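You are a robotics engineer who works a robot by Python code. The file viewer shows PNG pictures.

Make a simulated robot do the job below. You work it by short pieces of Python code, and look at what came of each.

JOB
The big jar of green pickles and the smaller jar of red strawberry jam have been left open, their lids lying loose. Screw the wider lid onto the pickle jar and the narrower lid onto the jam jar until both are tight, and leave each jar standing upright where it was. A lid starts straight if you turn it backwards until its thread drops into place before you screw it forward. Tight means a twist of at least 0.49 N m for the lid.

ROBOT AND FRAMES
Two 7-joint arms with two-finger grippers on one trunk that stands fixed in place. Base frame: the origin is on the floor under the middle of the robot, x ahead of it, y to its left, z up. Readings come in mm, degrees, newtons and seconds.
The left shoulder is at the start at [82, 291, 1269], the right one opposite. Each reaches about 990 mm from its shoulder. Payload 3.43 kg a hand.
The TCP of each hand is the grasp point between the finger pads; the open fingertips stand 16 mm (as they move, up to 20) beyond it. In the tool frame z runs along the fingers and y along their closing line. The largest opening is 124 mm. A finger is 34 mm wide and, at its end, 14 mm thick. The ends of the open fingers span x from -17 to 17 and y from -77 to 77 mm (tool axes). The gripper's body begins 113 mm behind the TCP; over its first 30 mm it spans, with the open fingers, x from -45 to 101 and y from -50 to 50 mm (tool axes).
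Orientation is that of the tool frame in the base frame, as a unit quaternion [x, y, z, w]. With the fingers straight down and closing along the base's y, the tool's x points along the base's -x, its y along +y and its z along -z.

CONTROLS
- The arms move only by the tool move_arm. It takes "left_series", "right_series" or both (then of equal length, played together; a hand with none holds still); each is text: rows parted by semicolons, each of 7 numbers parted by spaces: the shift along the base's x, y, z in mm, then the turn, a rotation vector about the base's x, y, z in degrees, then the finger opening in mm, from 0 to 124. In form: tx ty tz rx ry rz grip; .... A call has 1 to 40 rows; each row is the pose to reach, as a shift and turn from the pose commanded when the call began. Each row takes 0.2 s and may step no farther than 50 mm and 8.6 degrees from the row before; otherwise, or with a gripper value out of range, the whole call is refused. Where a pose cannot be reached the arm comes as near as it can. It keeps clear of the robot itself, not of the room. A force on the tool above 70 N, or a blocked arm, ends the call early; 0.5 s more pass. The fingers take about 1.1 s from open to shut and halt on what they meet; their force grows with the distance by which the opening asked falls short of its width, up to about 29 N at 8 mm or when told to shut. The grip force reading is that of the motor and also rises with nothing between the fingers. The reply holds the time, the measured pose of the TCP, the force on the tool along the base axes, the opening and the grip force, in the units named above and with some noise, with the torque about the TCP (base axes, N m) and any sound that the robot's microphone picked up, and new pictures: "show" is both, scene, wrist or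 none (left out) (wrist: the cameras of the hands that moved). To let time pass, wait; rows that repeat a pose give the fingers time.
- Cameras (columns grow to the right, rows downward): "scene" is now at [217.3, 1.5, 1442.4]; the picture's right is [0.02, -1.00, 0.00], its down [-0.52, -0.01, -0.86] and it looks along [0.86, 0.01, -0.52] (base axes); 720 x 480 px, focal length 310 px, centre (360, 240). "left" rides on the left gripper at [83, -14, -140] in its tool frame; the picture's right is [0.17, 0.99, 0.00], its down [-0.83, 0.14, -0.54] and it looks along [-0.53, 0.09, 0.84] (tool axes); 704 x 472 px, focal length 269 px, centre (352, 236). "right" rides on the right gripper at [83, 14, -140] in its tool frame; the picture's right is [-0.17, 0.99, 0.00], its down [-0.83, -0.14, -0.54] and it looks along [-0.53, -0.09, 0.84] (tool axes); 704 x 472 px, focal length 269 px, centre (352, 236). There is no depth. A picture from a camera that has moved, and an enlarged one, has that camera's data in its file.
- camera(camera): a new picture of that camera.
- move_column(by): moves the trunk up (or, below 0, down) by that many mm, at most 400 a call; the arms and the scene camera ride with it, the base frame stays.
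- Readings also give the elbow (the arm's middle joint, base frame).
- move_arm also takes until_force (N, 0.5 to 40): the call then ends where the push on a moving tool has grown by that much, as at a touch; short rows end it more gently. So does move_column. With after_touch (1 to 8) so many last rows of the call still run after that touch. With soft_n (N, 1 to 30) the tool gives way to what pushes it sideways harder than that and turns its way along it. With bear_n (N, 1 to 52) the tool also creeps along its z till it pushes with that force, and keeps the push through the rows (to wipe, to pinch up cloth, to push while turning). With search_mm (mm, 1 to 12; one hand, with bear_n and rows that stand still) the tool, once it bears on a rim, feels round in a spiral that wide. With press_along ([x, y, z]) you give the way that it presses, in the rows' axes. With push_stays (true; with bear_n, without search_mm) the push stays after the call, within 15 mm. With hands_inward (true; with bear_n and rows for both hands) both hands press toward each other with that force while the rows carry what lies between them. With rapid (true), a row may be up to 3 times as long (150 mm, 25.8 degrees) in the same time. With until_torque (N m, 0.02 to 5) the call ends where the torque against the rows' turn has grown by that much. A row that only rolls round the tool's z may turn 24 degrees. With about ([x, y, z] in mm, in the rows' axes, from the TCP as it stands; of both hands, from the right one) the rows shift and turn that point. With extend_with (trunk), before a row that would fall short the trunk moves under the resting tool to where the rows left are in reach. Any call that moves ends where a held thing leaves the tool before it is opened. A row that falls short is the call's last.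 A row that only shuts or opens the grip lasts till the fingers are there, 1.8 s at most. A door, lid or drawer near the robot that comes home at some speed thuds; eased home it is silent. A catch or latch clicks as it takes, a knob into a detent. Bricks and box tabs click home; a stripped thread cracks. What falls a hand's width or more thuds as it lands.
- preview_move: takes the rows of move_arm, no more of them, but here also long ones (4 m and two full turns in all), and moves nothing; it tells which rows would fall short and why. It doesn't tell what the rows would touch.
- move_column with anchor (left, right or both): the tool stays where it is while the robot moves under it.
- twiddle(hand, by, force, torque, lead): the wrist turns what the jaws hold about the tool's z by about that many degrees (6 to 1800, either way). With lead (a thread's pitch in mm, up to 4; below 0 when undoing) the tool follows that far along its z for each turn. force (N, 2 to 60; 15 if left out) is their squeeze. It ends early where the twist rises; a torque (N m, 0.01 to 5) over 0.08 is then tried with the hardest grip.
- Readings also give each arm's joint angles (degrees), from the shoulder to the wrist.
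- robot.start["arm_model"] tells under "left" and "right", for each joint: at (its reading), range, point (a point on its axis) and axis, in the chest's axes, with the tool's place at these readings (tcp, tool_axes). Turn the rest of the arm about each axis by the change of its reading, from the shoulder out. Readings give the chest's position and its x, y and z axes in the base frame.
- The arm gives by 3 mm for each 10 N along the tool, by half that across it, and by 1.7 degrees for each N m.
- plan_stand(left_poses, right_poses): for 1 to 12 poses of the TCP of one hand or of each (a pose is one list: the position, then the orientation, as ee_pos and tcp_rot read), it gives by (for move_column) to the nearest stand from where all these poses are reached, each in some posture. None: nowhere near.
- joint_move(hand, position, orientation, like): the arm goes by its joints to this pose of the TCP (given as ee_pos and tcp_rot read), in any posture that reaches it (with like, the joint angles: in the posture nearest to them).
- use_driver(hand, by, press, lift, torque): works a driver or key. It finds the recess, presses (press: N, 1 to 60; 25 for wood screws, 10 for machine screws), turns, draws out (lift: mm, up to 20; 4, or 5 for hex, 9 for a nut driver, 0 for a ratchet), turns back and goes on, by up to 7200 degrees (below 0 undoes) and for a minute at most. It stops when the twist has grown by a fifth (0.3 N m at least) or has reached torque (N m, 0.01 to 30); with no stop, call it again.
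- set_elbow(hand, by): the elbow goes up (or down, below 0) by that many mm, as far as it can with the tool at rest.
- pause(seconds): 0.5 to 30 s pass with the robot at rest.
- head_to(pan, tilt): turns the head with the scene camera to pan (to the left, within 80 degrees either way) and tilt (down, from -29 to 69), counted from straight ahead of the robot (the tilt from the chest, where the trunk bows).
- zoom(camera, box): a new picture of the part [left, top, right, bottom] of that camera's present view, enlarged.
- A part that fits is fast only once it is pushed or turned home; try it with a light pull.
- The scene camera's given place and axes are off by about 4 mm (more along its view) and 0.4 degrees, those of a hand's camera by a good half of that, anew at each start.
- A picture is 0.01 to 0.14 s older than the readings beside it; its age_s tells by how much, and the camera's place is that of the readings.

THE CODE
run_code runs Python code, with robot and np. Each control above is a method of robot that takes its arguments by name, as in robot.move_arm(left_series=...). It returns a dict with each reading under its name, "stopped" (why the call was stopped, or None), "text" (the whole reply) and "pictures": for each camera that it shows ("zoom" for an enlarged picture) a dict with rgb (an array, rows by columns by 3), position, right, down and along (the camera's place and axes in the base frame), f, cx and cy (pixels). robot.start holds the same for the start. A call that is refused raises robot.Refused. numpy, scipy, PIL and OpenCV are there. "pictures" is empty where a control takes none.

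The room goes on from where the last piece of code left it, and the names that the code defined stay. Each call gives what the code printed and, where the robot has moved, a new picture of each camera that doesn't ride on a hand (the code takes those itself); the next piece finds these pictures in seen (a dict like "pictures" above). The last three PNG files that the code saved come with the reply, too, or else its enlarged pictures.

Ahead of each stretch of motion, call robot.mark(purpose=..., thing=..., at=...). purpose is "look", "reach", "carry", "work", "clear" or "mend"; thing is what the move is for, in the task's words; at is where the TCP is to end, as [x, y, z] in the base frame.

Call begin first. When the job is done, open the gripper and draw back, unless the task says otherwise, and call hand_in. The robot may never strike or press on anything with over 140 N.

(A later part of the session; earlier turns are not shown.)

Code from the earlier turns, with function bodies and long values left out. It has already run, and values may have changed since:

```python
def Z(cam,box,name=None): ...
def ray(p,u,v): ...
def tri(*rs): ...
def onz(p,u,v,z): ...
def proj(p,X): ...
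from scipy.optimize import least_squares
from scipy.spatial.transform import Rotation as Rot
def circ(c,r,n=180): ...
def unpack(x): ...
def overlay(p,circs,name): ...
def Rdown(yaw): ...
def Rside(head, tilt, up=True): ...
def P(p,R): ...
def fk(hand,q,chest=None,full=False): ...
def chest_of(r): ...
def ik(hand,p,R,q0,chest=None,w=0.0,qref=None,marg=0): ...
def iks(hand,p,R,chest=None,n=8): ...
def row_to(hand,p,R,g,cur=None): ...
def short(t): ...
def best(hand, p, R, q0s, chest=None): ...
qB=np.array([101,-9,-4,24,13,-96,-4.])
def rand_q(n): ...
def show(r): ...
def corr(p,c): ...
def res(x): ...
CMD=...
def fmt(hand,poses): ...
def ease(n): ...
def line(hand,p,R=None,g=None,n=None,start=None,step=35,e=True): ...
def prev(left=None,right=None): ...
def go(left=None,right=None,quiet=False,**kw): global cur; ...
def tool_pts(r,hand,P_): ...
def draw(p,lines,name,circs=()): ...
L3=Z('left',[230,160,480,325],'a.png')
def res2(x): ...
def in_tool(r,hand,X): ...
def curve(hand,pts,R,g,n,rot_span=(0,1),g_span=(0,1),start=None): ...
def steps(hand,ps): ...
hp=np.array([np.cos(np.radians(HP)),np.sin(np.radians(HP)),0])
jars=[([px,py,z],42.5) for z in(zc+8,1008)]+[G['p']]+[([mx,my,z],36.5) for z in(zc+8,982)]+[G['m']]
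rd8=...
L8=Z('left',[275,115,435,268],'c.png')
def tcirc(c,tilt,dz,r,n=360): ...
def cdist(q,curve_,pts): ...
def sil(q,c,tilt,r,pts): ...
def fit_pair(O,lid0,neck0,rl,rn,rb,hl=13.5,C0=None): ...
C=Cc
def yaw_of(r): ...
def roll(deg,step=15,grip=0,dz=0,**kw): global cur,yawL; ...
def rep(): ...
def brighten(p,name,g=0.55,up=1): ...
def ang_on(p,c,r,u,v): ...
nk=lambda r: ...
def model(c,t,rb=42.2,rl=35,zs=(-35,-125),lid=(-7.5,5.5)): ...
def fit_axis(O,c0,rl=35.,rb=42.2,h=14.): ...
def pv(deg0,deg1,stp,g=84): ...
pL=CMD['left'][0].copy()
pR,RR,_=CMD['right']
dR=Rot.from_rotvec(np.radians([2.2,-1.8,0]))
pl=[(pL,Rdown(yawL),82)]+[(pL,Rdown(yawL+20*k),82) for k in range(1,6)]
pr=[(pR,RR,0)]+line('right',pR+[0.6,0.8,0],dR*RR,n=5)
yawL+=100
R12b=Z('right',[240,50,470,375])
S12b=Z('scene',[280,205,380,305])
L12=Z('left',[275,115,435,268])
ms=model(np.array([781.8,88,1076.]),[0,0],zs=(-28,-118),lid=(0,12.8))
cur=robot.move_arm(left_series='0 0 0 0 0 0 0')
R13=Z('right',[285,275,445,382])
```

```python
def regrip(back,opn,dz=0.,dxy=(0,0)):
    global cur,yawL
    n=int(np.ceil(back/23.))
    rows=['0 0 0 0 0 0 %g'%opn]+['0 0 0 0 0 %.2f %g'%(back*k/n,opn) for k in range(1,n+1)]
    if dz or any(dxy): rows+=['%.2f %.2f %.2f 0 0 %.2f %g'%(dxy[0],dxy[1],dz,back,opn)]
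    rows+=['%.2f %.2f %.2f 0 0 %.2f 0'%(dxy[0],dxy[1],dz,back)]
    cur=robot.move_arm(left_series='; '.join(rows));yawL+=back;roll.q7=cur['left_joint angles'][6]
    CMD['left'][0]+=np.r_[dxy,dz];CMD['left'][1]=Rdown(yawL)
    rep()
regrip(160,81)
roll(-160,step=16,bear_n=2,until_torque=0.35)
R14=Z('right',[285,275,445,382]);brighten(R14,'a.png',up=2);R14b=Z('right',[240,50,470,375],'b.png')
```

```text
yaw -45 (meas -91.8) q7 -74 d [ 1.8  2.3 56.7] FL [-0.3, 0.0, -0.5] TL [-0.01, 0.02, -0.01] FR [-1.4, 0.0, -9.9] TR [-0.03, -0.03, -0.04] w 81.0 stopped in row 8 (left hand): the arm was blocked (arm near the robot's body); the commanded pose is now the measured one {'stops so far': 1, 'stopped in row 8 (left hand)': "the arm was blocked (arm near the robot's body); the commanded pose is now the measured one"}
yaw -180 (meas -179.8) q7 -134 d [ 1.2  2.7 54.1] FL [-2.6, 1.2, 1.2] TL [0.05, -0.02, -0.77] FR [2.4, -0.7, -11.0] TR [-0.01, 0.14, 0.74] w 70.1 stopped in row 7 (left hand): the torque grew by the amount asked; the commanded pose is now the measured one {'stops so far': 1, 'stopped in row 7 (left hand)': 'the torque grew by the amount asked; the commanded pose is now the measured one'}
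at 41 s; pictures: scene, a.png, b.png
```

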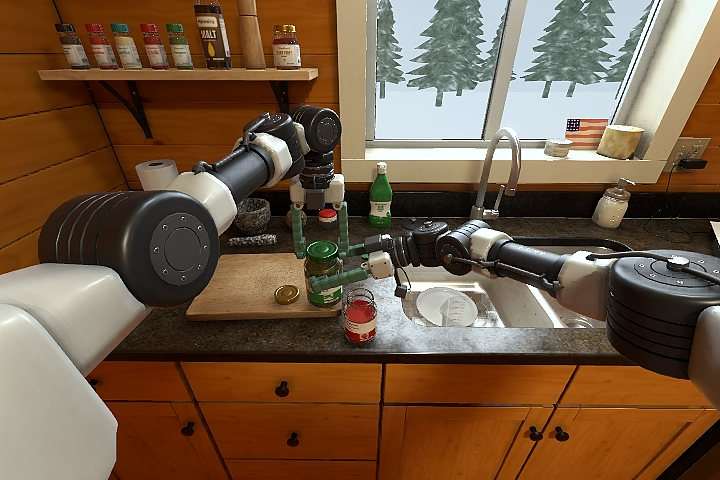

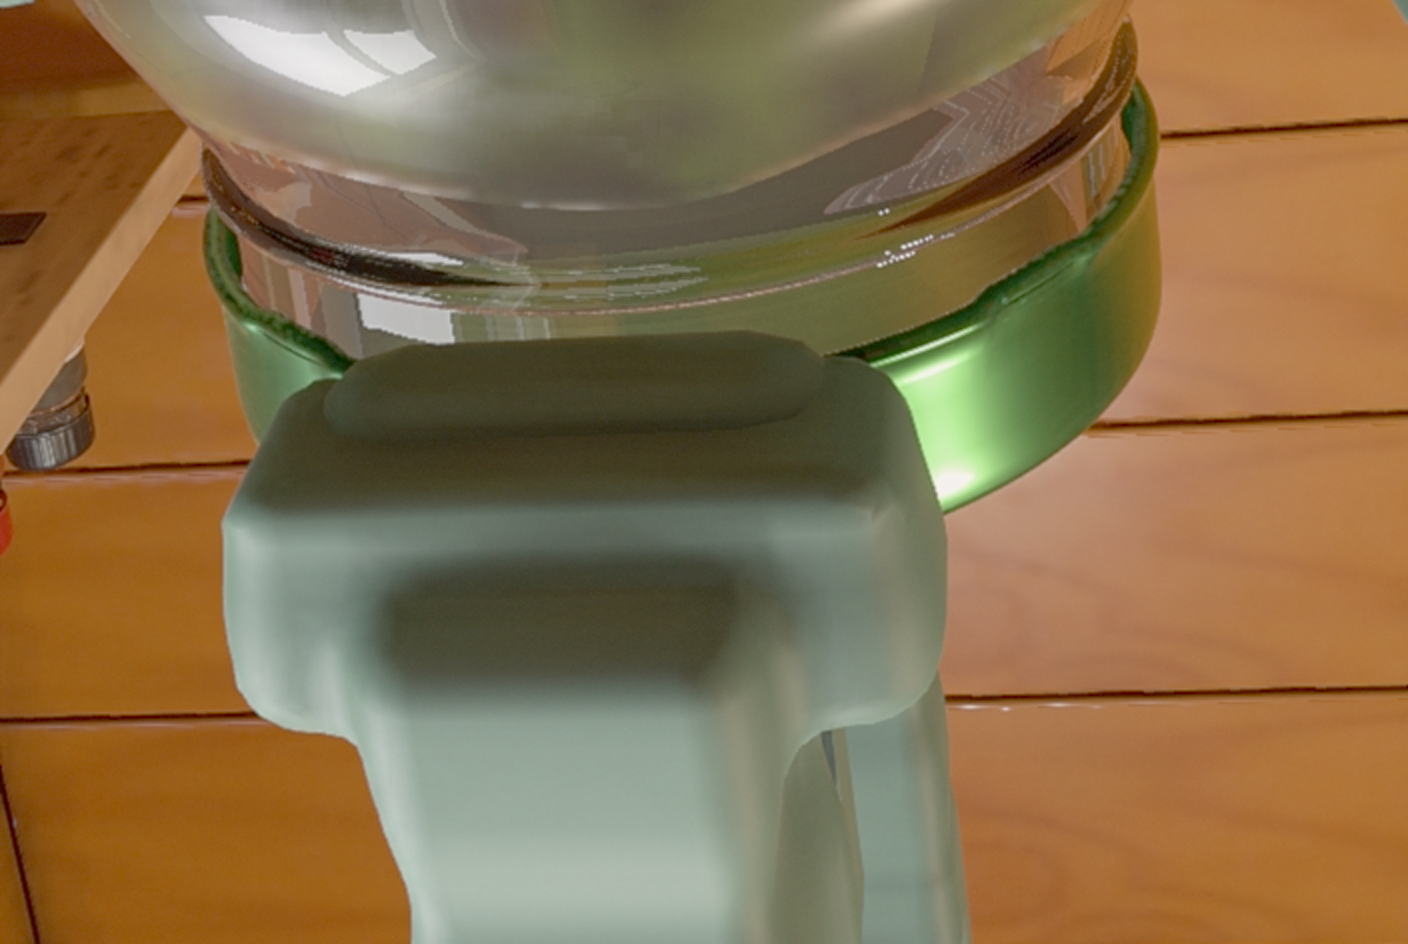

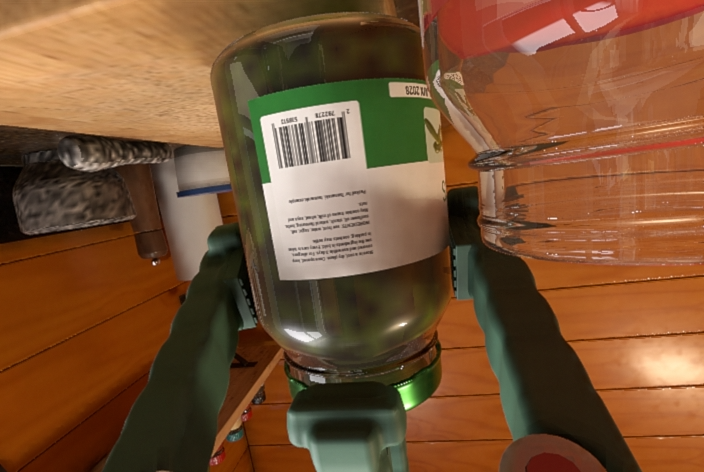

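```python
show(cur)
for i in range(4):
    roll(-3.5 if i==0 else -2,step=2)
    if cur['left_ft_torque'][2]>0.65:break
R15=Z('right',[285,275,445,382]);brighten(R15,'a.png',up=2);R15b=Z('right',[240,50,470,375],'b.png')
```

```text
stopped stopped in row 7 (left hand): the torque grew by the amount asked; the commanded pose is now the measured one; time_s 41.4; 
left [780.1, 88.8, 1088.1] z [-0.008  0.006 -1.   ] x [ 1.     0.004 -0.008] F [-2.6, 1.2, 1.2] T [0.05, -0.02, -0.77] w 70.1 g 28.9 q [118.1, -13.6, 7.0, 12.6, -32.8, -104.0, -134.3]
right [778.9, 86.1, 1034.0] z [ 0.094  0.937 -0.335] x [-0.015 -0.336 -0.942] F [2.4, -0.7, -11.0] T [-0.01, 0.14, 0.74] w 82.2 g 26.3 q [112.5, 9.0, -103.7, 45.8, -7.3, 44.8, 76.4]
{"left joints allow a turn about the tool's z of": [40.0, -100.0], 'trunk travel left (down, up)': [-426.0, 165.0], 'chest position': [65.2, 0.3, 1278.4], 'stops so far': 1, 'stopped in row 7 (left hand)': 'the torque grew by the amount asked; the commanded pose is now the measured one'}
yaw -183 (meas -181.4) q7 -137 d [ 1.1  3.2 55.2] FL [-1.9, 0.7, 0.6] TL [0.03, 0.01, 0.08] FR [1.0, -0.9, -11.4] TR [0.0, 0.13, -0.05] w 70.1 None {'stops so far': 1}
yaw -185 (meas -182.3) q7 -138 d [ 1.   1.9 57.5] FL [1.3, 1.2, 0.3] TL [-0.1, -0.09, 0.62] FR [-1.5, -0.3, -10.1] TR [0.13, -0.08, -0.61] w 70.1 None {'stops so far': 1}
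yaw -187 (meas -183.9) q7 -137 d [ 1.   1.5 57.5] FL [3.6, 0.6, -0.1] TL [-0.01, -0.1, 0.76] FR [-4.2, -1.1, -9.2] TR [0.03, -0.1, -0.77] w 70.1 None {'stops so far': 1}
at 43 s; pictures: scene, a.png, b.png
```

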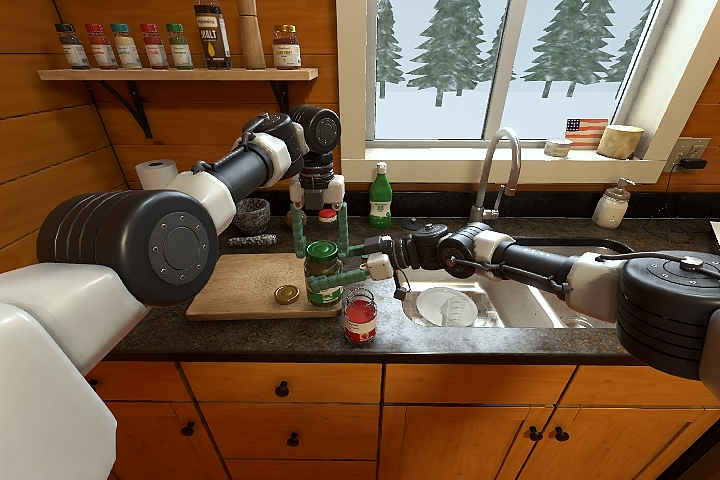

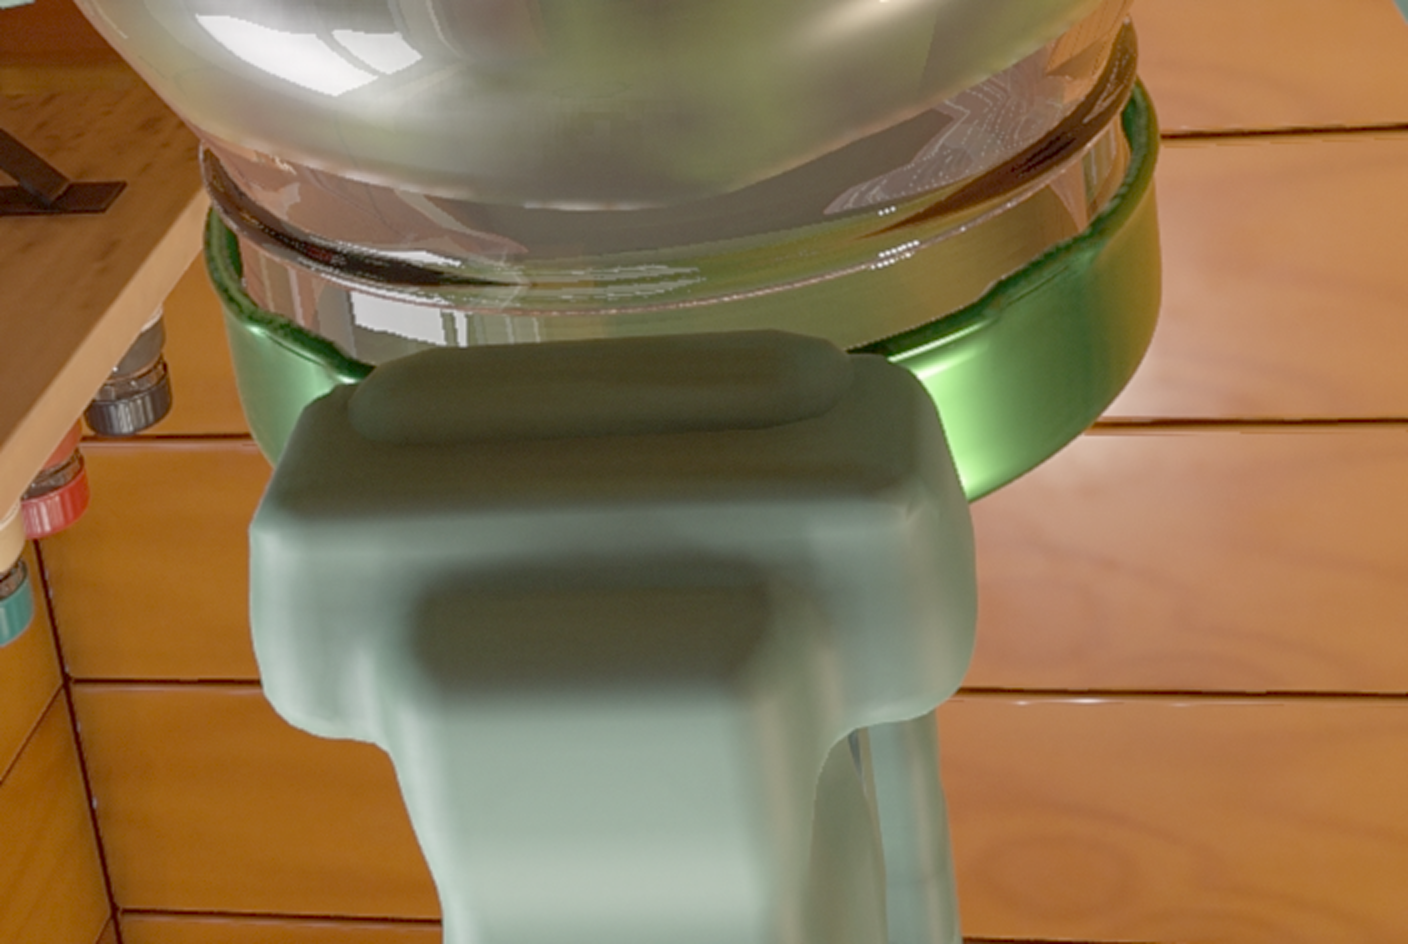

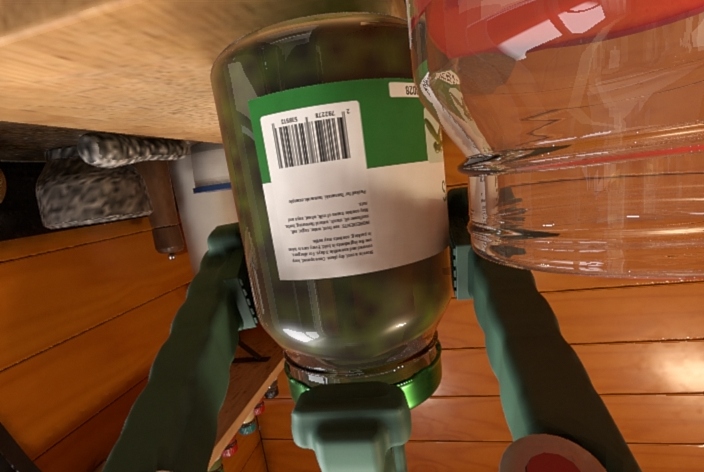

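```python
pL=np.array(cur['left_ee_pos']);CMD['left']=[pL.copy(),Rdown(yawL),0]
robot.mark(purpose='clear',thing='wider lid',at=[float(v) for v in pL+[0,0,40]])
pl=[(pL,Rdown(yawL),84)];pl+=line('left',pL+[2,4,42],Rdown(yawL+10),84,n=3,start=pl[-1])
go(left=pl);yawL+=10
R16=Z('right',[285,275,445,382]);brighten(R16,'a.png',up=2);S16=Z('scene',[285,230,365,310],'b.png');rd16=cur
```

```text
stopped None; time_s 46.6; 
left [782.1, 92.1, 1131.2] z [-0.008 -0.    -1.   ] x [ 0.997  0.076 -0.008] F [-0.6, -1.1, 0.6] T [0.01, 0.0, -0.01] w 83.5 g 0.1 q [122.2, -13.9, 6.9, 11.2, -23.2, -105.7, -139.0]
right [780.0, 86.9, 1032.3] z [ 0.119  0.934 -0.337] x [-0.022 -0.337 -0.941] F [0.2, 0.5, -10.1] T [-0.05, -0.01, 0.02] w 82.2 g 26.2 q [112.5, 9.8, -103.3, 47.7, -7.3, 42.4, 76.7]
{"left joints allow a turn about the tool's z of": [30.0, -70.0], 'trunk travel left (down, up)': [-426.0, 165.0], 'chest position': [65.0, -0.1, 1278.5], 'stops so far': 1}
at 47 s; pictures: scene, a.png, b.png
```

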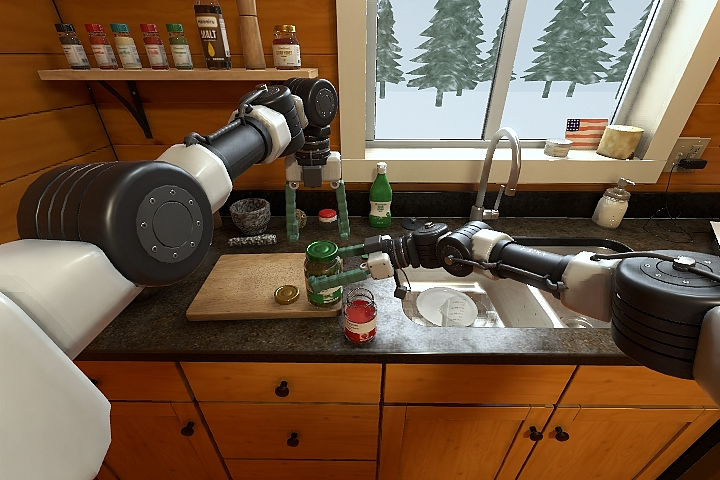

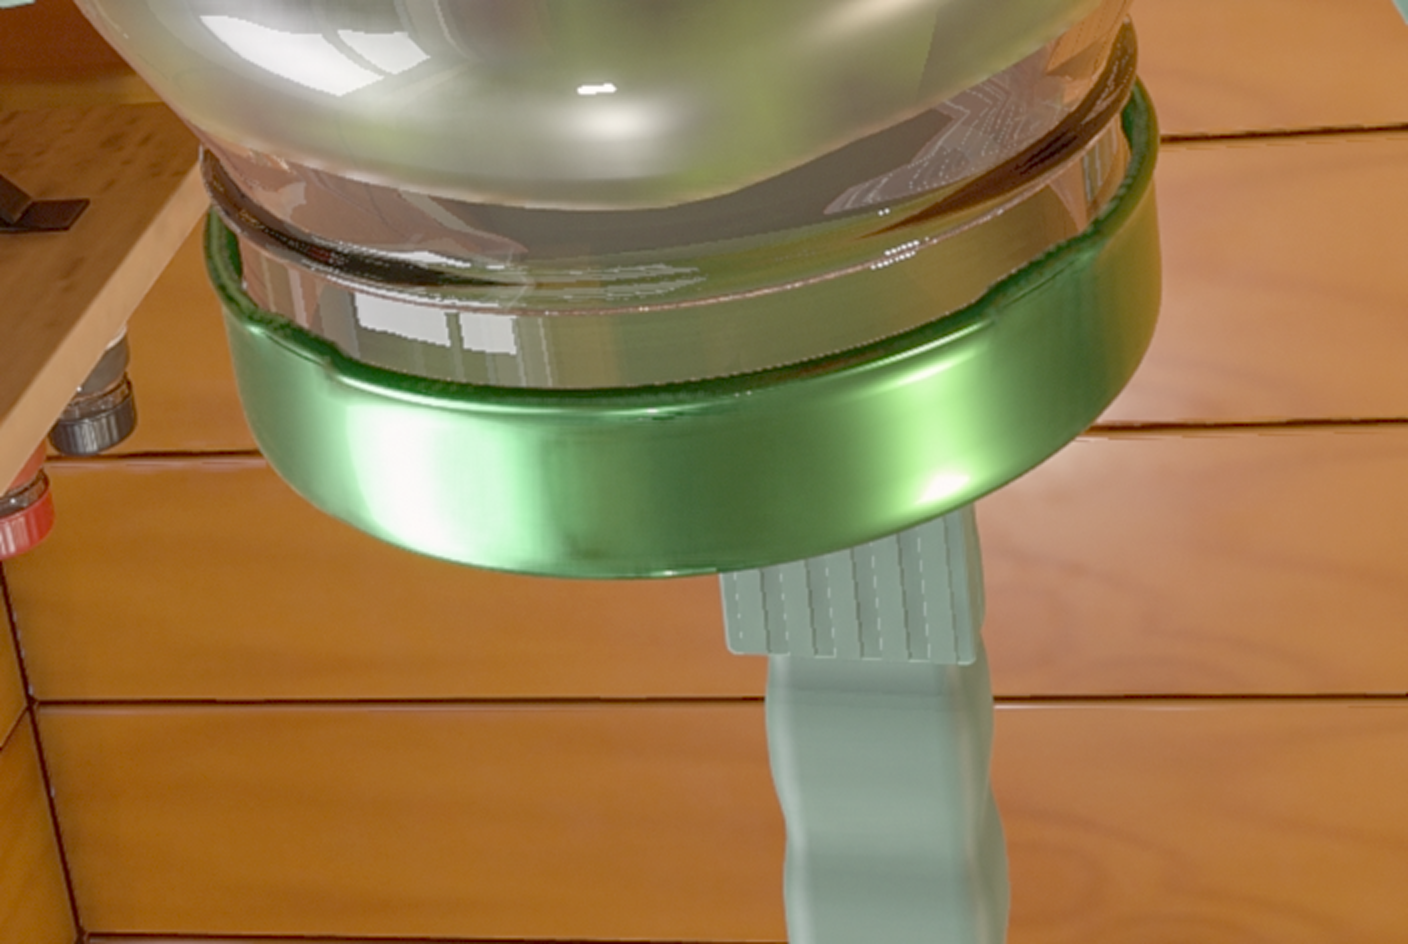

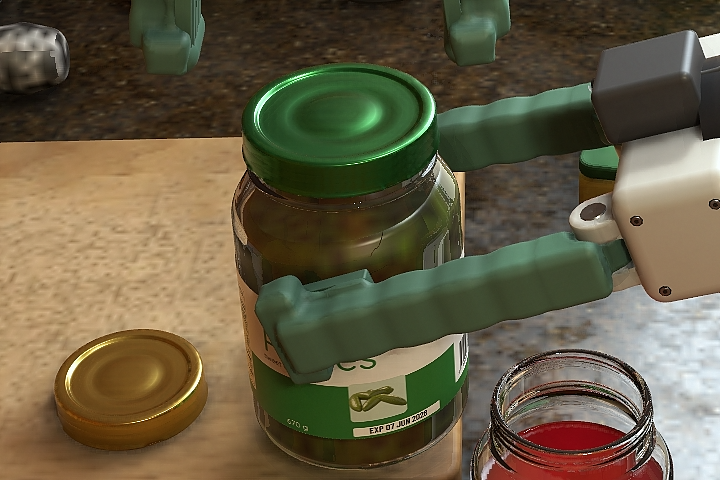

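```python
def hand_pts(p,R,g,camy):
    w=max(g,0)/2;P_=[]
    for sg in(1,-1):
        for zz in np.linspace(20,-105,14):
            f=(20-zz)/125;inner=w*(1-f)+22*f;outer=(w+15)*(1-f)+47*f+ (2 if f>0.1 else 0)
            hw=17 if zz>5 else 13
            for xx in(-hw,0,hw):P_+=[[xx,sg*inner,zz],[xx,sg*outer,zz]]
    for xx in(-45,0,45):
        for yy in(-50,0,50):
            for zz in(-113,-143,-180):P_.append([xx,yy,zz])
    for xx in(70,112):
        for yy in(-20,20):
            for zz in(-125,-172):P_.append([xx,yy+camy,zz])
    return np.array(p)+R.apply(P_)
def jar_clear(P_,c,zb,kind):
    prof={'p':([0,100,115,140],[42.5,42.5,35.5,35.5]),'m':([0,72,87,108],[36.5,36.5,30,30])}[kind]
    h=P_[:,2]-zb;r=np.hypot(P_[:,0]-c[0],P_[:,1]-c[1]);top=prof[0][-1]
    dr=r-np.interp(h,*prof);dz=h-top
    return np.where(dz>0,np.hypot(np.maximum(dr,0),dz),dr).min()
JAM=np.array([711.1,5.]);PICK=np.array([801.,-45.]);ZC=912.5
RH=np.array([799.8,-46,1003.])
n=15
pr=curve('right',[[799,38,1042],[802.5,-16,1041],[801,-44,1020],RH],CMD['right'][1],0,n)
GL=np.array([801,185,980.])
pl=curve('left',[[792,150,1112],[800,183,1040],GL],Rdown(-110),78,n)
print(steps('right',pr),steps('left',pl))
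print([round(jar_clear(hand_pts(p,R,83,14),JAM,ZC,'m')) for p,R,g in pr])
print([round(jar_clear(hand_pts(p,R,g,-14),b[0][:2]+[2,0],b[0][2]-84,'p')) for (p,R,g),b in zip(pl,pr)])
t1=prev(left=pl,right=pr);print(t1)
if 'every row' in t1:
    robot.mark(purpose='carry',thing='pickle jar',at=[799.8,-46,995])
    go(left=pl,right=pr);yawL=-110;rd17=cur
    L17=Z('left',[254,130,454,264],'a.png');R17=Z('right',[240,50,470,375],'b.png');S17=Z('scene',[354,246,414,316]);draw(corr(S17,C['S']),[],'c.png',jars)
```

```text
(np.float64(14.630952209188386), np.float64(0.0)) (np.float64(19.54825271952679), np.float64(5.154334018107617))
[14, 20, 19, 18, 16, 13, 10, 7, 7, 8, 10, 13, 11, 11, 11]
[18, 15, 10, 4, 8, 32, 57, 76, 98, 116, 126, 134, 138, 141, 143]
every row is in reach
stopped None; time_s 50.1; 
left [801.5, 184.8, 979.9] z [-0.009 -0.004 -1.   ] x [ 0.311  0.95  -0.007] F [1.2, 0.4, 0.6] T [-0.04, 0.01, 0.04] w 78.9 g 0.1 q [102.3, -6.9, 2.8, 27.9, -21.3, -102.2, -81.6]
right [799.5, -46.6, 999.5] z [ 0.119  0.934 -0.337] x [-0.022 -0.337 -0.941] F [-0.6, -0.2, -9.5] T [-0.02, 0.03, -0.03] w 82.2 g 25.9 q [109.7, 18.3, -103.8, 42.2, -8.0, 55.0, 70.4]
{"left joints allow a turn about the tool's z of": [100.0, -300.0], "right joints allow a turn about the tool's z of": [140.0, -300.0], 'trunk travel left (down, up)': [-426.0, 165.0], 'chest position': [65.0, -0.2, 1278.5], 'stops so far': 1}
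at 50 s; pictures: scene, a.png, b.png, c.png
```

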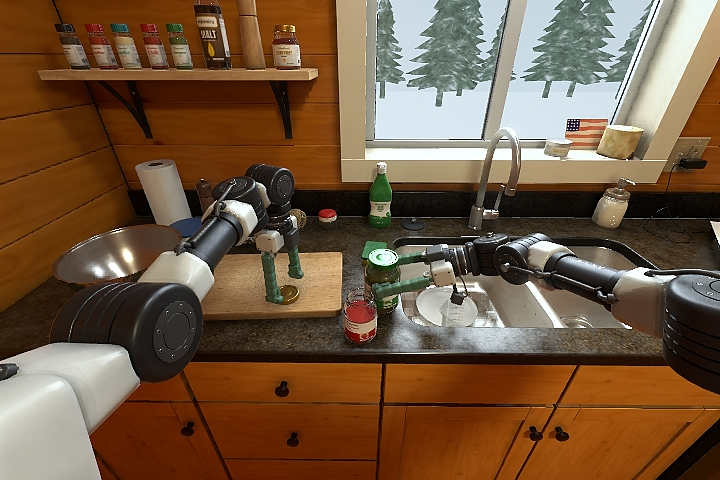

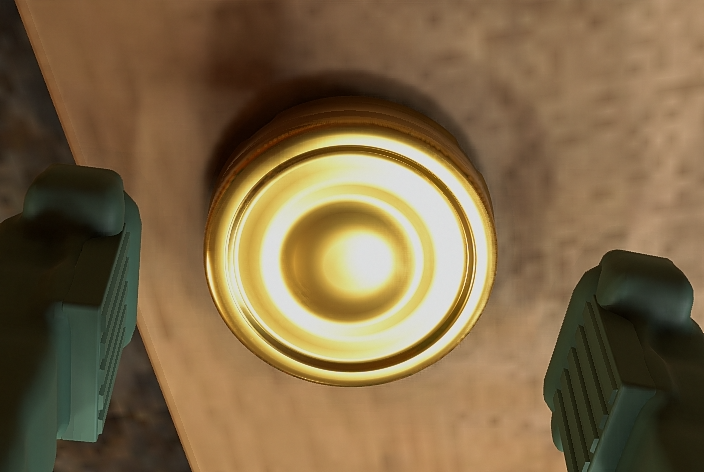

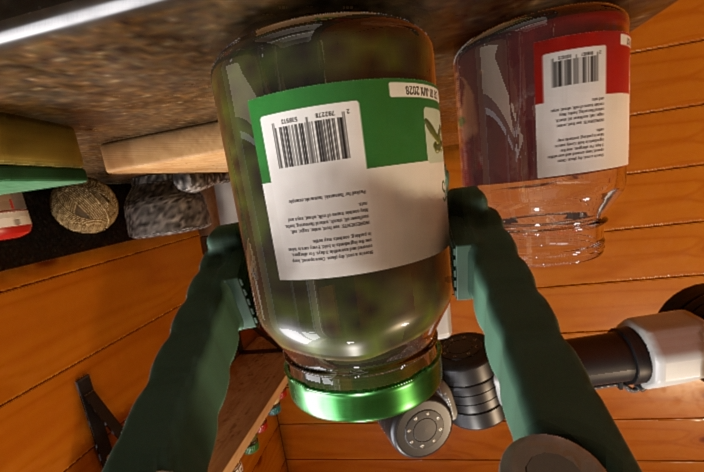

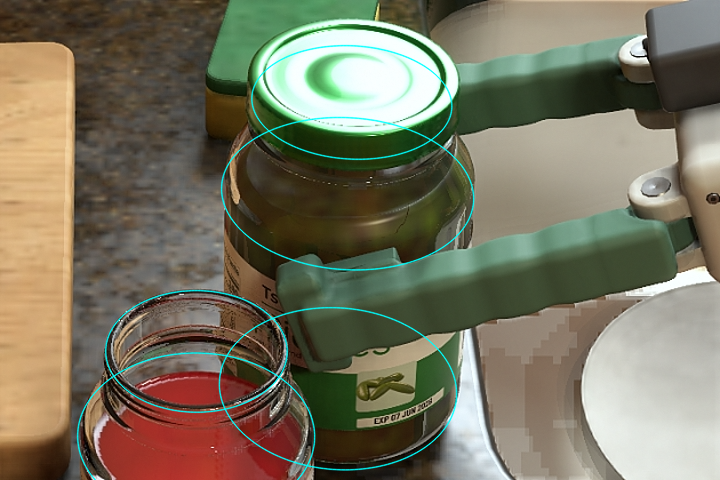

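```python
pr=line('right',RH+[0,0.7,-12],n=6,e=False)
Rk=CMD['right'][1]
go(right=pr,until_force=8);CMD['right'][1]=Rk
R18=Z('right',[240,50,470,375],'b.png');S18=Z('scene',[354,246,414,316]);draw(corr(S18,C['S']),[],'c.png',jars)
```

```text
stopped stopped in row 6 (right hand): the force on the tool changed by as much as was asked; the commanded pose now lies on the row's line, as far along as the tool got; time_s 51.8; 
left [801.3, 184.6, 979.4] z [-0.009 -0.004 -1.   ] x [ 0.313  0.95  -0.007] F [0.1, 0.4, -0.6] T [0.01, 0.0, 0.01] w 78.9 g 0.1 q [102.3, -6.8, 2.7, 27.7, -21.3, -102.0, -81.6]
right [800.1, -46.8, 994.7] z [ 0.118  0.936 -0.331] x [-0.02  -0.331 -0.944] F [2.2, -0.1, -6.5] T [-0.07, 0.01, 0.04] w 82.2 g 26.2 q [109.0, 17.7, -103.5, 40.9, -7.8, 55.6, 69.9]
{"right joints allow a turn about the tool's z of": [140.0, -290.0], 'trunk travel left (down, up)': [-426.0, 165.0], 'chest position': [64.5, -0.2, 1278.4], 'stops so far': 1, 'stopped in row 6 (right hand)': "the force on the tool changed by as much as was asked; the commanded pose now lies on the row's line, as far along as the tool got"}
at 52 s; pictures: scene, b.png, c.png
```

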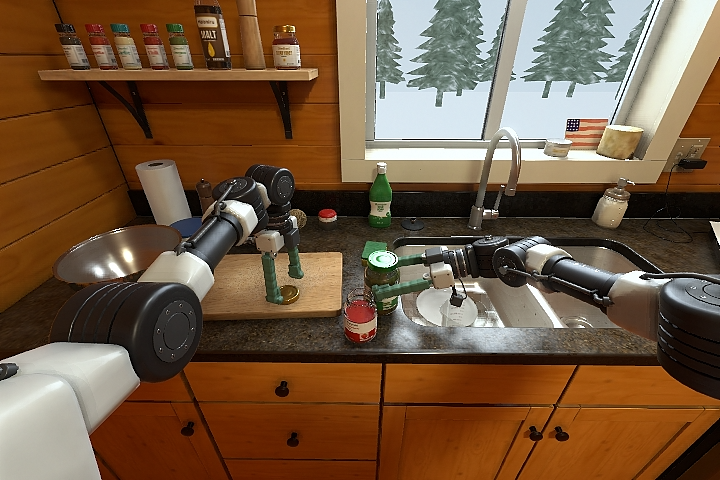

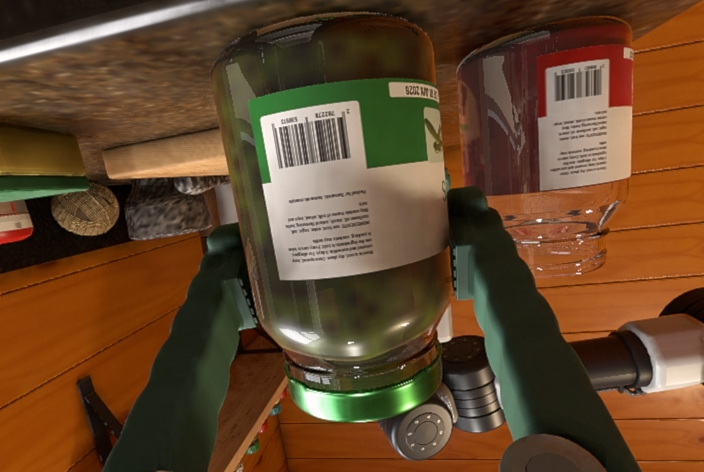

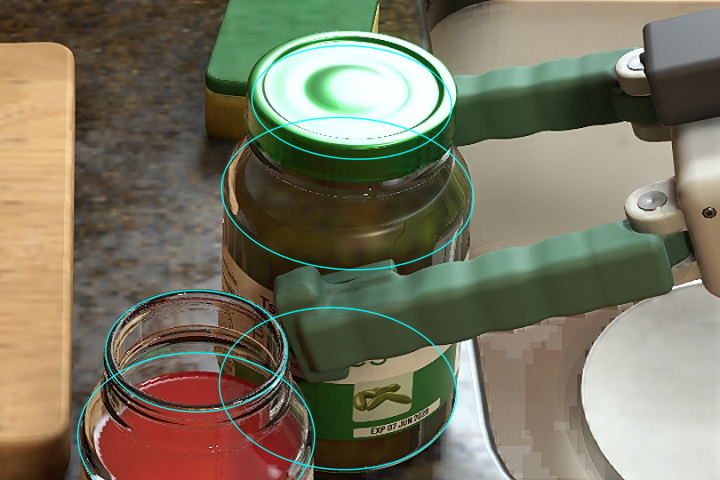

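```python
def fit_flat(p,cid,pts,z,r0):
    q=corr(p,C[cid]);P_=np.array([onz(q,u,v,z)[:2] for u,v in pts])
    so=least_squares(lambda x:np.linalg.norm(P_-x[:2],axis=1)-x[2],np.r_[P_.mean(0),r0]);return so.x,so.fun
gy,e=fit_flat(L17,'L',[(203,255),(498,245),(352,386),(250,348),(455,345),(300,378),(405,377),(215,305),(488,298)],947.8,29.5);print(gy,e,in_tool(rd17,'left',[gy[0],gy[1],947.8]))
print(fit_flat(L3,'L',[(188,175),(496,170),(342,302),(235,266),(450,262),(285,293),(400,292),(200,222),(485,216)],947.8,35))
print(fit_flat(L8,'L',[(183,320),(519,320),(350,460),(230,415),(470,420),(280,448),(430,446)],rd8['left_ee_pos'][2]-8.7,35),rd8['left_ee_pos'])
CMD['right'][0]=np.array([799.8,-45.5,cur['right_ee_pos'][2]+1.8])
HJ=15;TJ=22;RJ=Rside(HJ,TJ,False);hj=np.array([np.cos(np.radians(HJ)),np.sin(np.radians(HJ)),0]);latj=np.array([hj[1],-hj[0],0])
JG=np.array([JAM[0],JAM[1],963.])-2*hj
preJ=JG-72*hj+[0,0,10]
p0=CMD['right'][0]+[0.5,0,-1.5];R0=CMD['right'][1]
pr0=[(p0,R0,0),(p0,R0,97)]
n=20
pr1=curve('right',[p0-45*hp+[0,0,3],[765,-128,1000],[690,-112,992],[640,-55,980],preJ],RJ,92,n,rot_span=(0.2,0.92),g_span=(0.4,1),start=pr0[-1])
print([round(jar_clear(hand_pts(p,R,g,14),JAM,ZC,'m')) for p,R,g in pr0+pr1])
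print([round(jar_clear(hand_pts(p,R,g,14),PICK,ZC,'p')) for p,R,g in pr0+pr1])
def counter_clear(P_):
    m=(P_[:,0]>650)&~((P_[:,0]>745)&(P_[:,1]<-105));return (P_[m,2]-ZC).min() if m.any() else 99
print([round(counter_clear(hand_pts(p,R,g,14))) for p,R,g in pr0+pr1])
print(steps('right',pr0+pr1))
WJ=np.array([776,87,1000.])
ext=line('right',JG,g=86,start=pr1[-1],n=4);ext+=line('right',JG+[0,0,40],start=ext[-1],n=2);ext+=line('right',WJ,start=ext[-1],n=4)
print([round(jar_clear(hand_pts(p,R,g,14),PICK,ZC,'p')) for p,R,g in ext])
print(prev(right=pr0+pr1+ext))
```

```text
[800.855 186.554  29.52 ] [ 0.015  0.162  0.092 -0.275 -0.231  0.138  0.171  0.063 -0.135] [ 1.688 -0.919 32.097]
(array([791.365, 104.859,  34.734]), array([-0.268,  0.251, -0.04 ,  0.262, -0.275,  0.105, -0.062,  0.036,
       -0.011]))
(array([779.741,  89.893,  34.689]), array([ 0.133, -0.199, -0.448, -0.137,  0.17 ,  0.157,  0.324])) [780.0, 90.3, 1131.4]
[47, 2, 7, 15, 24, 34, 43, 53, 59, 55, 50, 48, 47, 46, 44, 41, 38, 33, 28, 26, 28, 31]
[-40, -1, 1, 3, 6, 8, 14, 25, 35, 37, 39, 45, 54, 62, 70, 77, 81, 83, 83, 83, 82, 81]
[59, 58, 59, 59, 36, 37, 22, 23, 24, 24, 24, 60, 57, 55, 52, 49, 47, 44, 42, 40, 38, 37]
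(np.float64(21.071772895865678), np.float64(5.507296740611033))
[67, 45, 23, 10, 10, 10, 1, 3, 21, 33]
every row is in reach
at 52 s; pictures: scene
```

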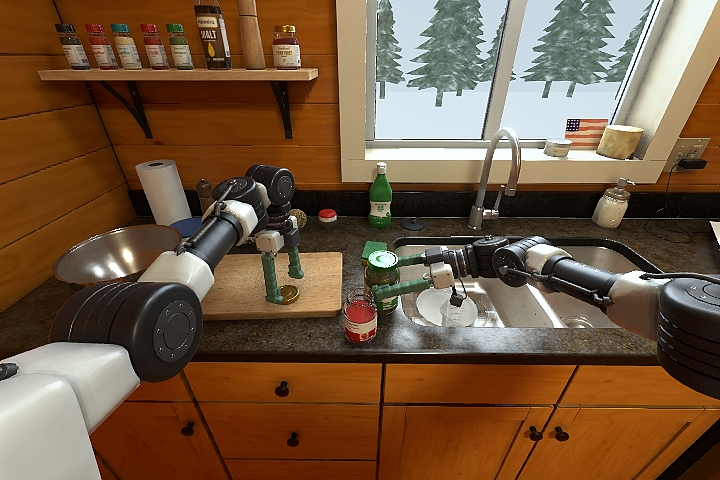

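```python
h2=np.array([0.125,0.992,0])
robot.mark(purpose='clear',thing='pickle jar',at=[float(v) for v in p0-45*h2])
go(right=[(p0,R0,0),(p0,R0,95)])
pr1=curve('right',[p0-45*h2+[0,0,5],[765,-130,1002],[690,-112,993],[640,-55,980],preJ],RJ,92,20,rot_span=(0.22,0.92),g_span=(0.4,1))
pl=line('left',[800.4,186.4,956.6],g=74,n=8);pl=pl+[pl[-1]]*12
cj=[round(jar_clear(hand_pts(p,R,g,14),JAM,ZC,'m')) for p,R,g in pr1];print(cj)
if min(cj)>3 and not cur['stopped']:
    robot.mark(purpose='reach',thing='jam jar',at=[float(v) for v in JG])
    go(left=pl,right=pr1);rd19=cur
    R19=robot.camera(camera='right')['pictures']['right'];R19z=Z('right',[240,60,480,300]);draw(corr(R19z,C['R']),[],'a.png',jars)
    L19=Z('left',[230,160,480,325],'b.png');S19=Z('scene',[320,245,420,350]);draw(corr(S19,C['S']),[],'c.png',jars)
```

```text
stopped None; time_s 53.5; 
left [801.0, 184.5, 979.6] z [-0.005 -0.004 -1.   ] x [ 0.314  0.949 -0.005] F [0.5, -0.7, 0.4] T [0.01, -0.01, -0.05] w 78.9 g 0.1 q [102.4, -6.8, 2.6, 27.5, -21.2, -101.9, -81.7]
right [800.5, -46.7, 992.1] z [ 0.116  0.936 -0.332] x [-0.02  -0.332 -0.943] F [-0.2, -0.2, -1.2] T [0.0, -0.02, -0.04] w 95.3 g 0.1 q [108.6, 17.0, -103.6, 39.3, -7.7, 56.5, 69.8]
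{"right joints allow a turn about the tool's z of": [140.0, -290.0], 'trunk travel left (down, up)': [-426.0, 165.0], 'chest position': [63.8, -0.1, 1279.1], 'stops so far': 1}
[8, 16, 24, 34, 45, 56, 62, 58, 53, 50, 48, 47, 44, 42, 39, 34, 29, 26, 28, 31]
stopped None; time_s 58.6; 
left [798.8, 185.3, 956.0] z [-0.008 -0.006 -1.   ] x [ 0.313  0.95  -0.008] F [-0.6, 0.3, 2.1] T [0.0, -0.1, 0.01] w 74.2 g 0.1 q [101.6, -6.4, 1.4, 25.1, -20.6, -98.5, -82.2]
right [640.1, -16.2, 969.9] z [ 0.898  0.233 -0.374] x [-0.364 -0.087 -0.927] F [0.3, 0.2, 0.6] T [0.0, 0.02, 0.03] w 93.1 g 0.0 q [96.9, 21.4, -110.1, 113.1, 48.0, -75.1, 54.6]
{"left joints allow a turn about the tool's z of": [100.0, -300.0], "right joints allow a turn about the tool's z of": [190.0, -260.0], 'trunk travel left (down, up)': [-426.0, 165.0], 'chest position': [63.6, 0.0, 1280.0], 'stops so far': 1}
at 59 s; pictures: scene, a.png, b.png, c.png
```

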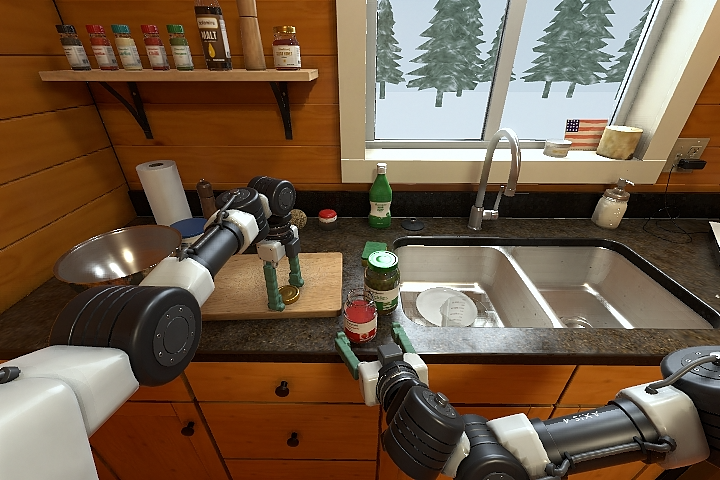

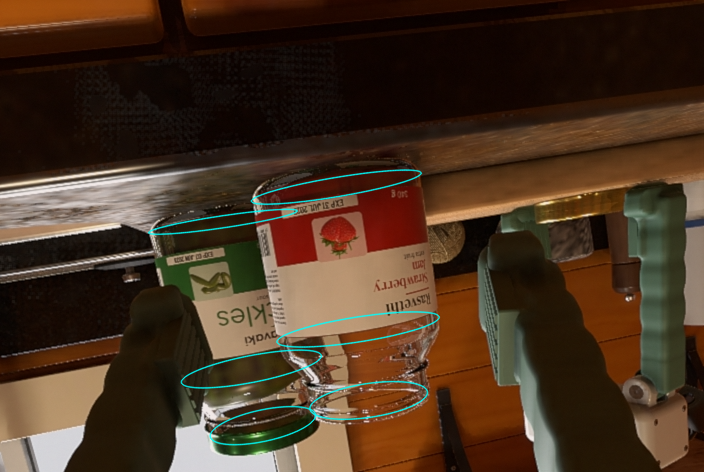

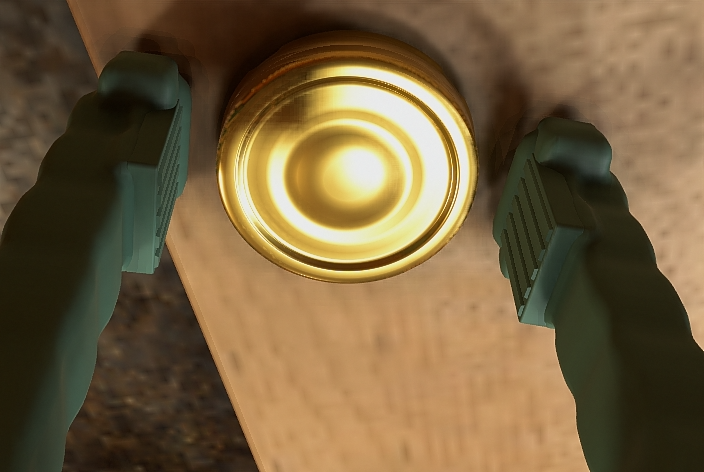

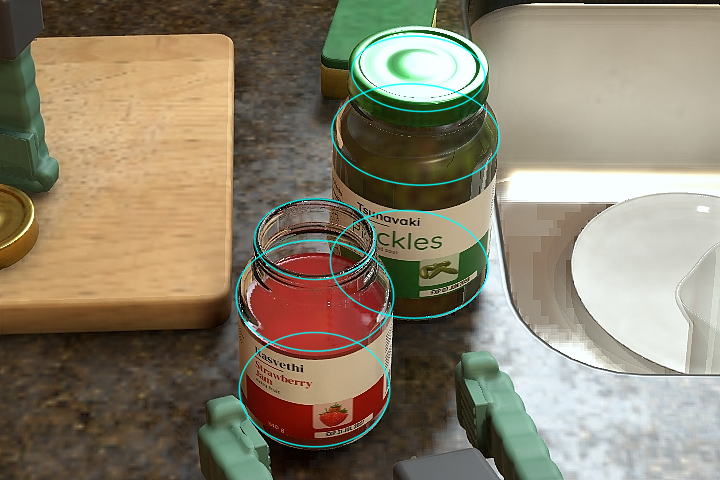

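```python
gy,e=fit_flat(L19,'L',[(217,170),(479,165),(347,283),(255,248),(440,250),(300,275),(395,275),(226,210),(470,208)],947.8,29.5);print(gy,e,in_tool(rd19,'left',[gy[0],gy[1],947.8]))
off=np.clip(gy[:2]-np.array(rd19['left_ee_pos'][:2]),-2,2)
pL=CMD['left'][0]+np.r_[off*0.7,0.8];print(pL)
robot.mark(purpose='reach',thing='jam jar',at=[float(v) for v in JG])
pr=line('right',JG+[0,0,1.5],g=86,n=5)
pl=[(pL,Rdown(-110),74)]*2+[(pL,Rdown(-110),0)]*3
go(left=pl,right=pr);rd20=cur
R20=Z('right',[240,50,470,375]);draw(corr(R20,C['R']),[],'a.png',jars)
L20=Z('left',[230,160,480,325],'b.png');S20=Z('scene',[325,280,395,355]);draw(corr(S20,C['S']),[],'c.png',jars)
```

```text
[802.625 184.434  29.453] [ 0.008  0.128  0.095 -0.146  0.018  0.104 -0.057  0.018 -0.167] [0.441 3.952 8.174]
[801.8   185.794 957.4  ]
stopped None; time_s 60.5; 
left [801.2, 185.7, 956.5] z [-0.005 -0.006 -1.   ] x [ 0.313  0.95  -0.008] F [0.0, 0.3, 0.5] T [-0.01, -0.01, -0.02] w 60.7 g 28.9 q [101.9, -6.5, 1.4, 24.9, -20.5, -98.4, -82.2]
right [709.3, 3.4, 961.3] z [ 0.898  0.224 -0.379] x [-0.368 -0.089 -0.926] F [-0.5, 0.1, -0.2] T [-0.01, 0.0, 0.02] w 85.5 g 0.1 q [85.9, 19.7, -87.9, 100.8, 23.0, -65.8, 59.3]
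{"left joints allow a turn about the tool's z of": [100.0, -300.0], "right joints allow a turn about the tool's z of": [150.0, -200.0], 'trunk travel left (down, up)': [-426.0, 165.0], 'chest position': [64.1, 0.5, 1278.7], 'stops so far': 1}
at 60 s; pictures: scene, a.png, b.png, c.png
```

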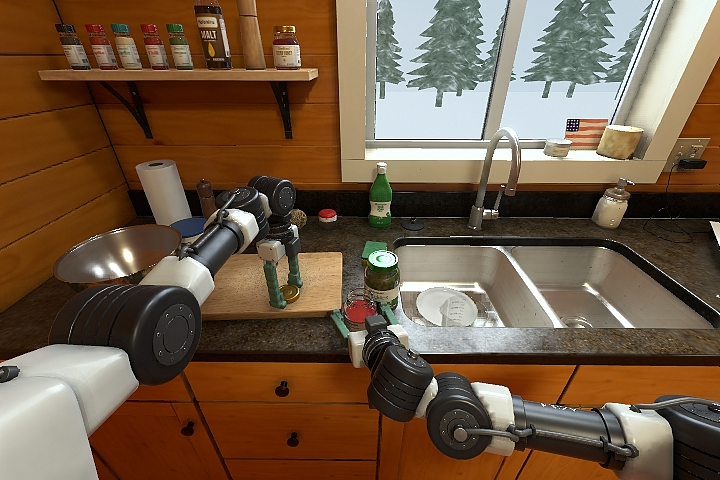

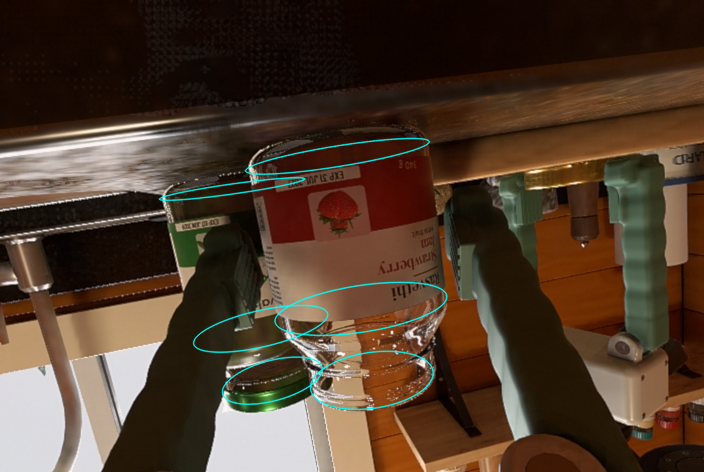

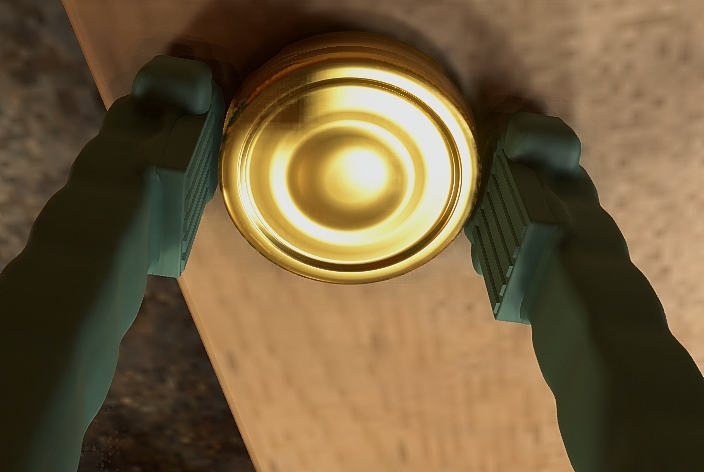

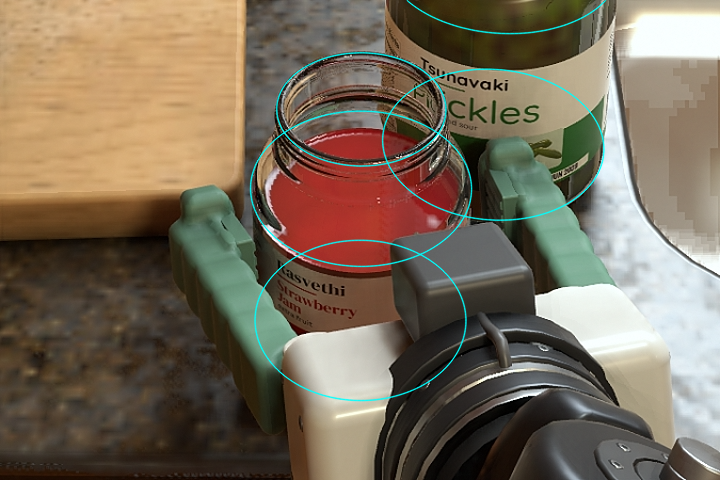

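```python
p=CMD['right'][0]+[-0.1,0.5,0]
go(right=[(p,RJ,80),(p,RJ,0)]);rd21=cur;JAM_HOME=p.copy()
def yawline(p1,y0,y1,n,start,g=0,span=(0,1)):
    out=[]
    for k,t in enumerate(ease(n)):
        a=np.clip(((k+1)/n-span[0])/(span[1]-span[0]),0,1)
        out.append((start+(np.array(p1)-start)*t,Rdown(y0+(y1-y0)*a),g))
    return out
def fmt_long(hand,poses):return fmt(hand,poses)
for W in([785,130],[790,150],[795,170],[800,186]):
    a=yawline([W[0],W[1],1090],-110,75,9,CMD['left'][0]);b=yawline([W[0],W[1],1061],75,75,2,a[-1][0]);c=yawline([W[0],W[1],1061],75,90,1,b[-1][0]);d=yawline([W[0],W[1],1058],90,-205,15,c[-1][0])
    pr=curve('right',[[709,8,985],[725,60,997],[W[0]-2,W[1]-.5,996]],RJ,0,11);pr+=[pr[-1]]*16
    print(W,prev(left=a+b+c+d,right=pr))
```

```text
stopped None; time_s 61.6; 
left [801.2, 185.6, 956.5] z [-0.005 -0.006 -1.   ] x [ 0.313  0.95  -0.008] F [-0.1, -1.2, 0.1] T [-0.03, 0.01, 0.0] w 60.7 g 29.0 q [101.9, -6.5, 1.4, 24.9, -20.5, -98.4, -82.2]
right [709.2, 4.0, 962.1] z [ 0.897  0.227 -0.379] x [-0.368 -0.089 -0.926] F [-0.1, 0.3, 0.2] T [0.07, 0.05, -0.03] w 69.4 g 28.8 q [85.9, 19.5, -87.9, 100.7, 23.1, -65.9, 59.2]
{"right joints allow a turn about the tool's z of": [150.0, -200.0], 'trunk travel left (down, up)': [-426.0, 165.0], 'chest position': [64.0, 0.4, 1278.8], 'stops so far': 1}
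[785, 130] left hand would fall short: row 9, 10, 11, 12, 13, 14 (row 9: joint 7 at its end (1 is at the shoulder); short by 3.0 mm and 60.0 degrees; another posture of the arm reaches the last pose; with extend_with the robot looks for a place from which the rows are in reach)
[790, 150] left hand would fall short: row 9, 10, 11, 12, 13, 14, 15, 16, 17 (row 9: joint 7 at its end (1 is at the shoulder); short by 2.0 mm and 62.0 degrees; another posture of the arm reaches the last pose; with extend_with the robot looks for a place from which the rows are in reach)
[795, 170] left hand would fall short: row 9, 10, 11, 12, 13, 14 (row 9: joint 7 at its end (1 is at the shoulder); short by 2.0 mm and 65.0 degrees; another posture of the arm reaches the last pose; with extend_with the robot looks for a place from which the rows are in reach)
[800, 186] left hand would fall short: row 9, 10, 11, 12, 13, 14 (row 9: joint 7 at its end (1 is at the shoulder); short by 3.0 mm and 68.0 degrees; another posture of the arm reaches the last pose; with extend_with the robot looks for a place from which the rows are in reach)
at 62 s; pictures: scene
```

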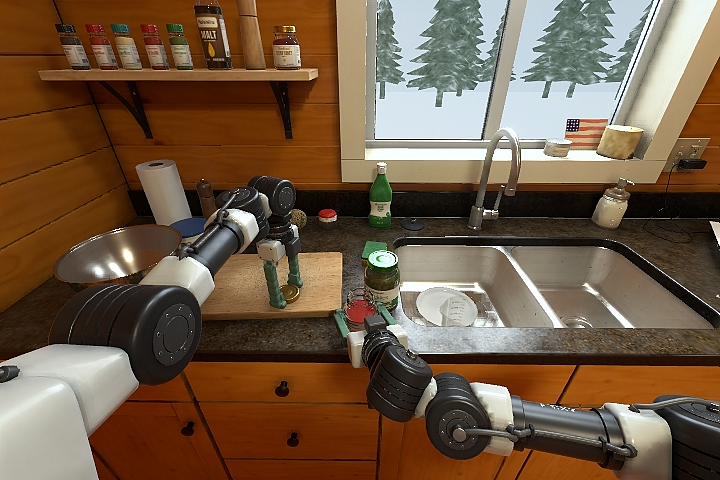

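```python
def fmt(hand,poses):
    p0,R0,_=CMD[hand];rows=[];last=np.zeros(3)
    for p,R,g in poses:
        rv=np.degrees((R*R0.inv()).as_rotvec());a=np.linalg.norm(rv)
        if a>1e-6:
            alt=rv*(a-360)/a
            if np.linalg.norm(alt-last)<np.linalg.norm(rv-last):rv=alt
        last=rv;rows.append(' '.join('%.2f'%v for v in np.r_[np.array(p)-p0,rv,g]))
    return '; '.join(rows)
for W in([785,130],[790,150],[795,170],[800,186]):
    a=yawline([W[0],W[1],1090],-110,75,9,CMD['left'][0]);b=yawline([W[0],W[1],1061],75,75,2,a[-1][0]);c=yawline([W[0],W[1],1061],75,90,1,b[-1][0]);d=yawline([W[0],W[1],1058],90,-205,15,c[-1][0])
    pr=curve('right',[[709,8,985],[725,60,997],[W[0]-2,W[1]-.5,996]],RJ,0,11);pr+=[pr[-1]]*16
    print(W,prev(left=a+b+c+d,right=pr))
    for yw in(90,-205):print(best('left',np.array([W[0],W[1],1061]),Rdown(yw),[qB+[0,0,0,0,0,0,yw+30]])[0].round(0))
```

```text
[785, 130] every row is in reach
[ 114.  -16.  -12.   17.   42. -105.   66.]
[ 114.  -16.  -12.   17.   42. -105. -229.]
[790, 150] every row is in reach
[ 114.  -14.  -11.   16.   41. -105.   64.]
[ 114.  -14.  -11.   16.   41. -105. -231.]
[795, 170] every row is in reach
[ 114.  -12.  -10.   16.   40. -104.   64.]
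[ 114.  -12.  -10.   16.   40. -104. -231.]
[800, 186] every row is in reach
[ 114.  -11.   -9.   16.   37. -104.   66.]
[ 114.  -11.   -9.   16.   37. -104. -229.]
at 62 s; pictures: scene
```

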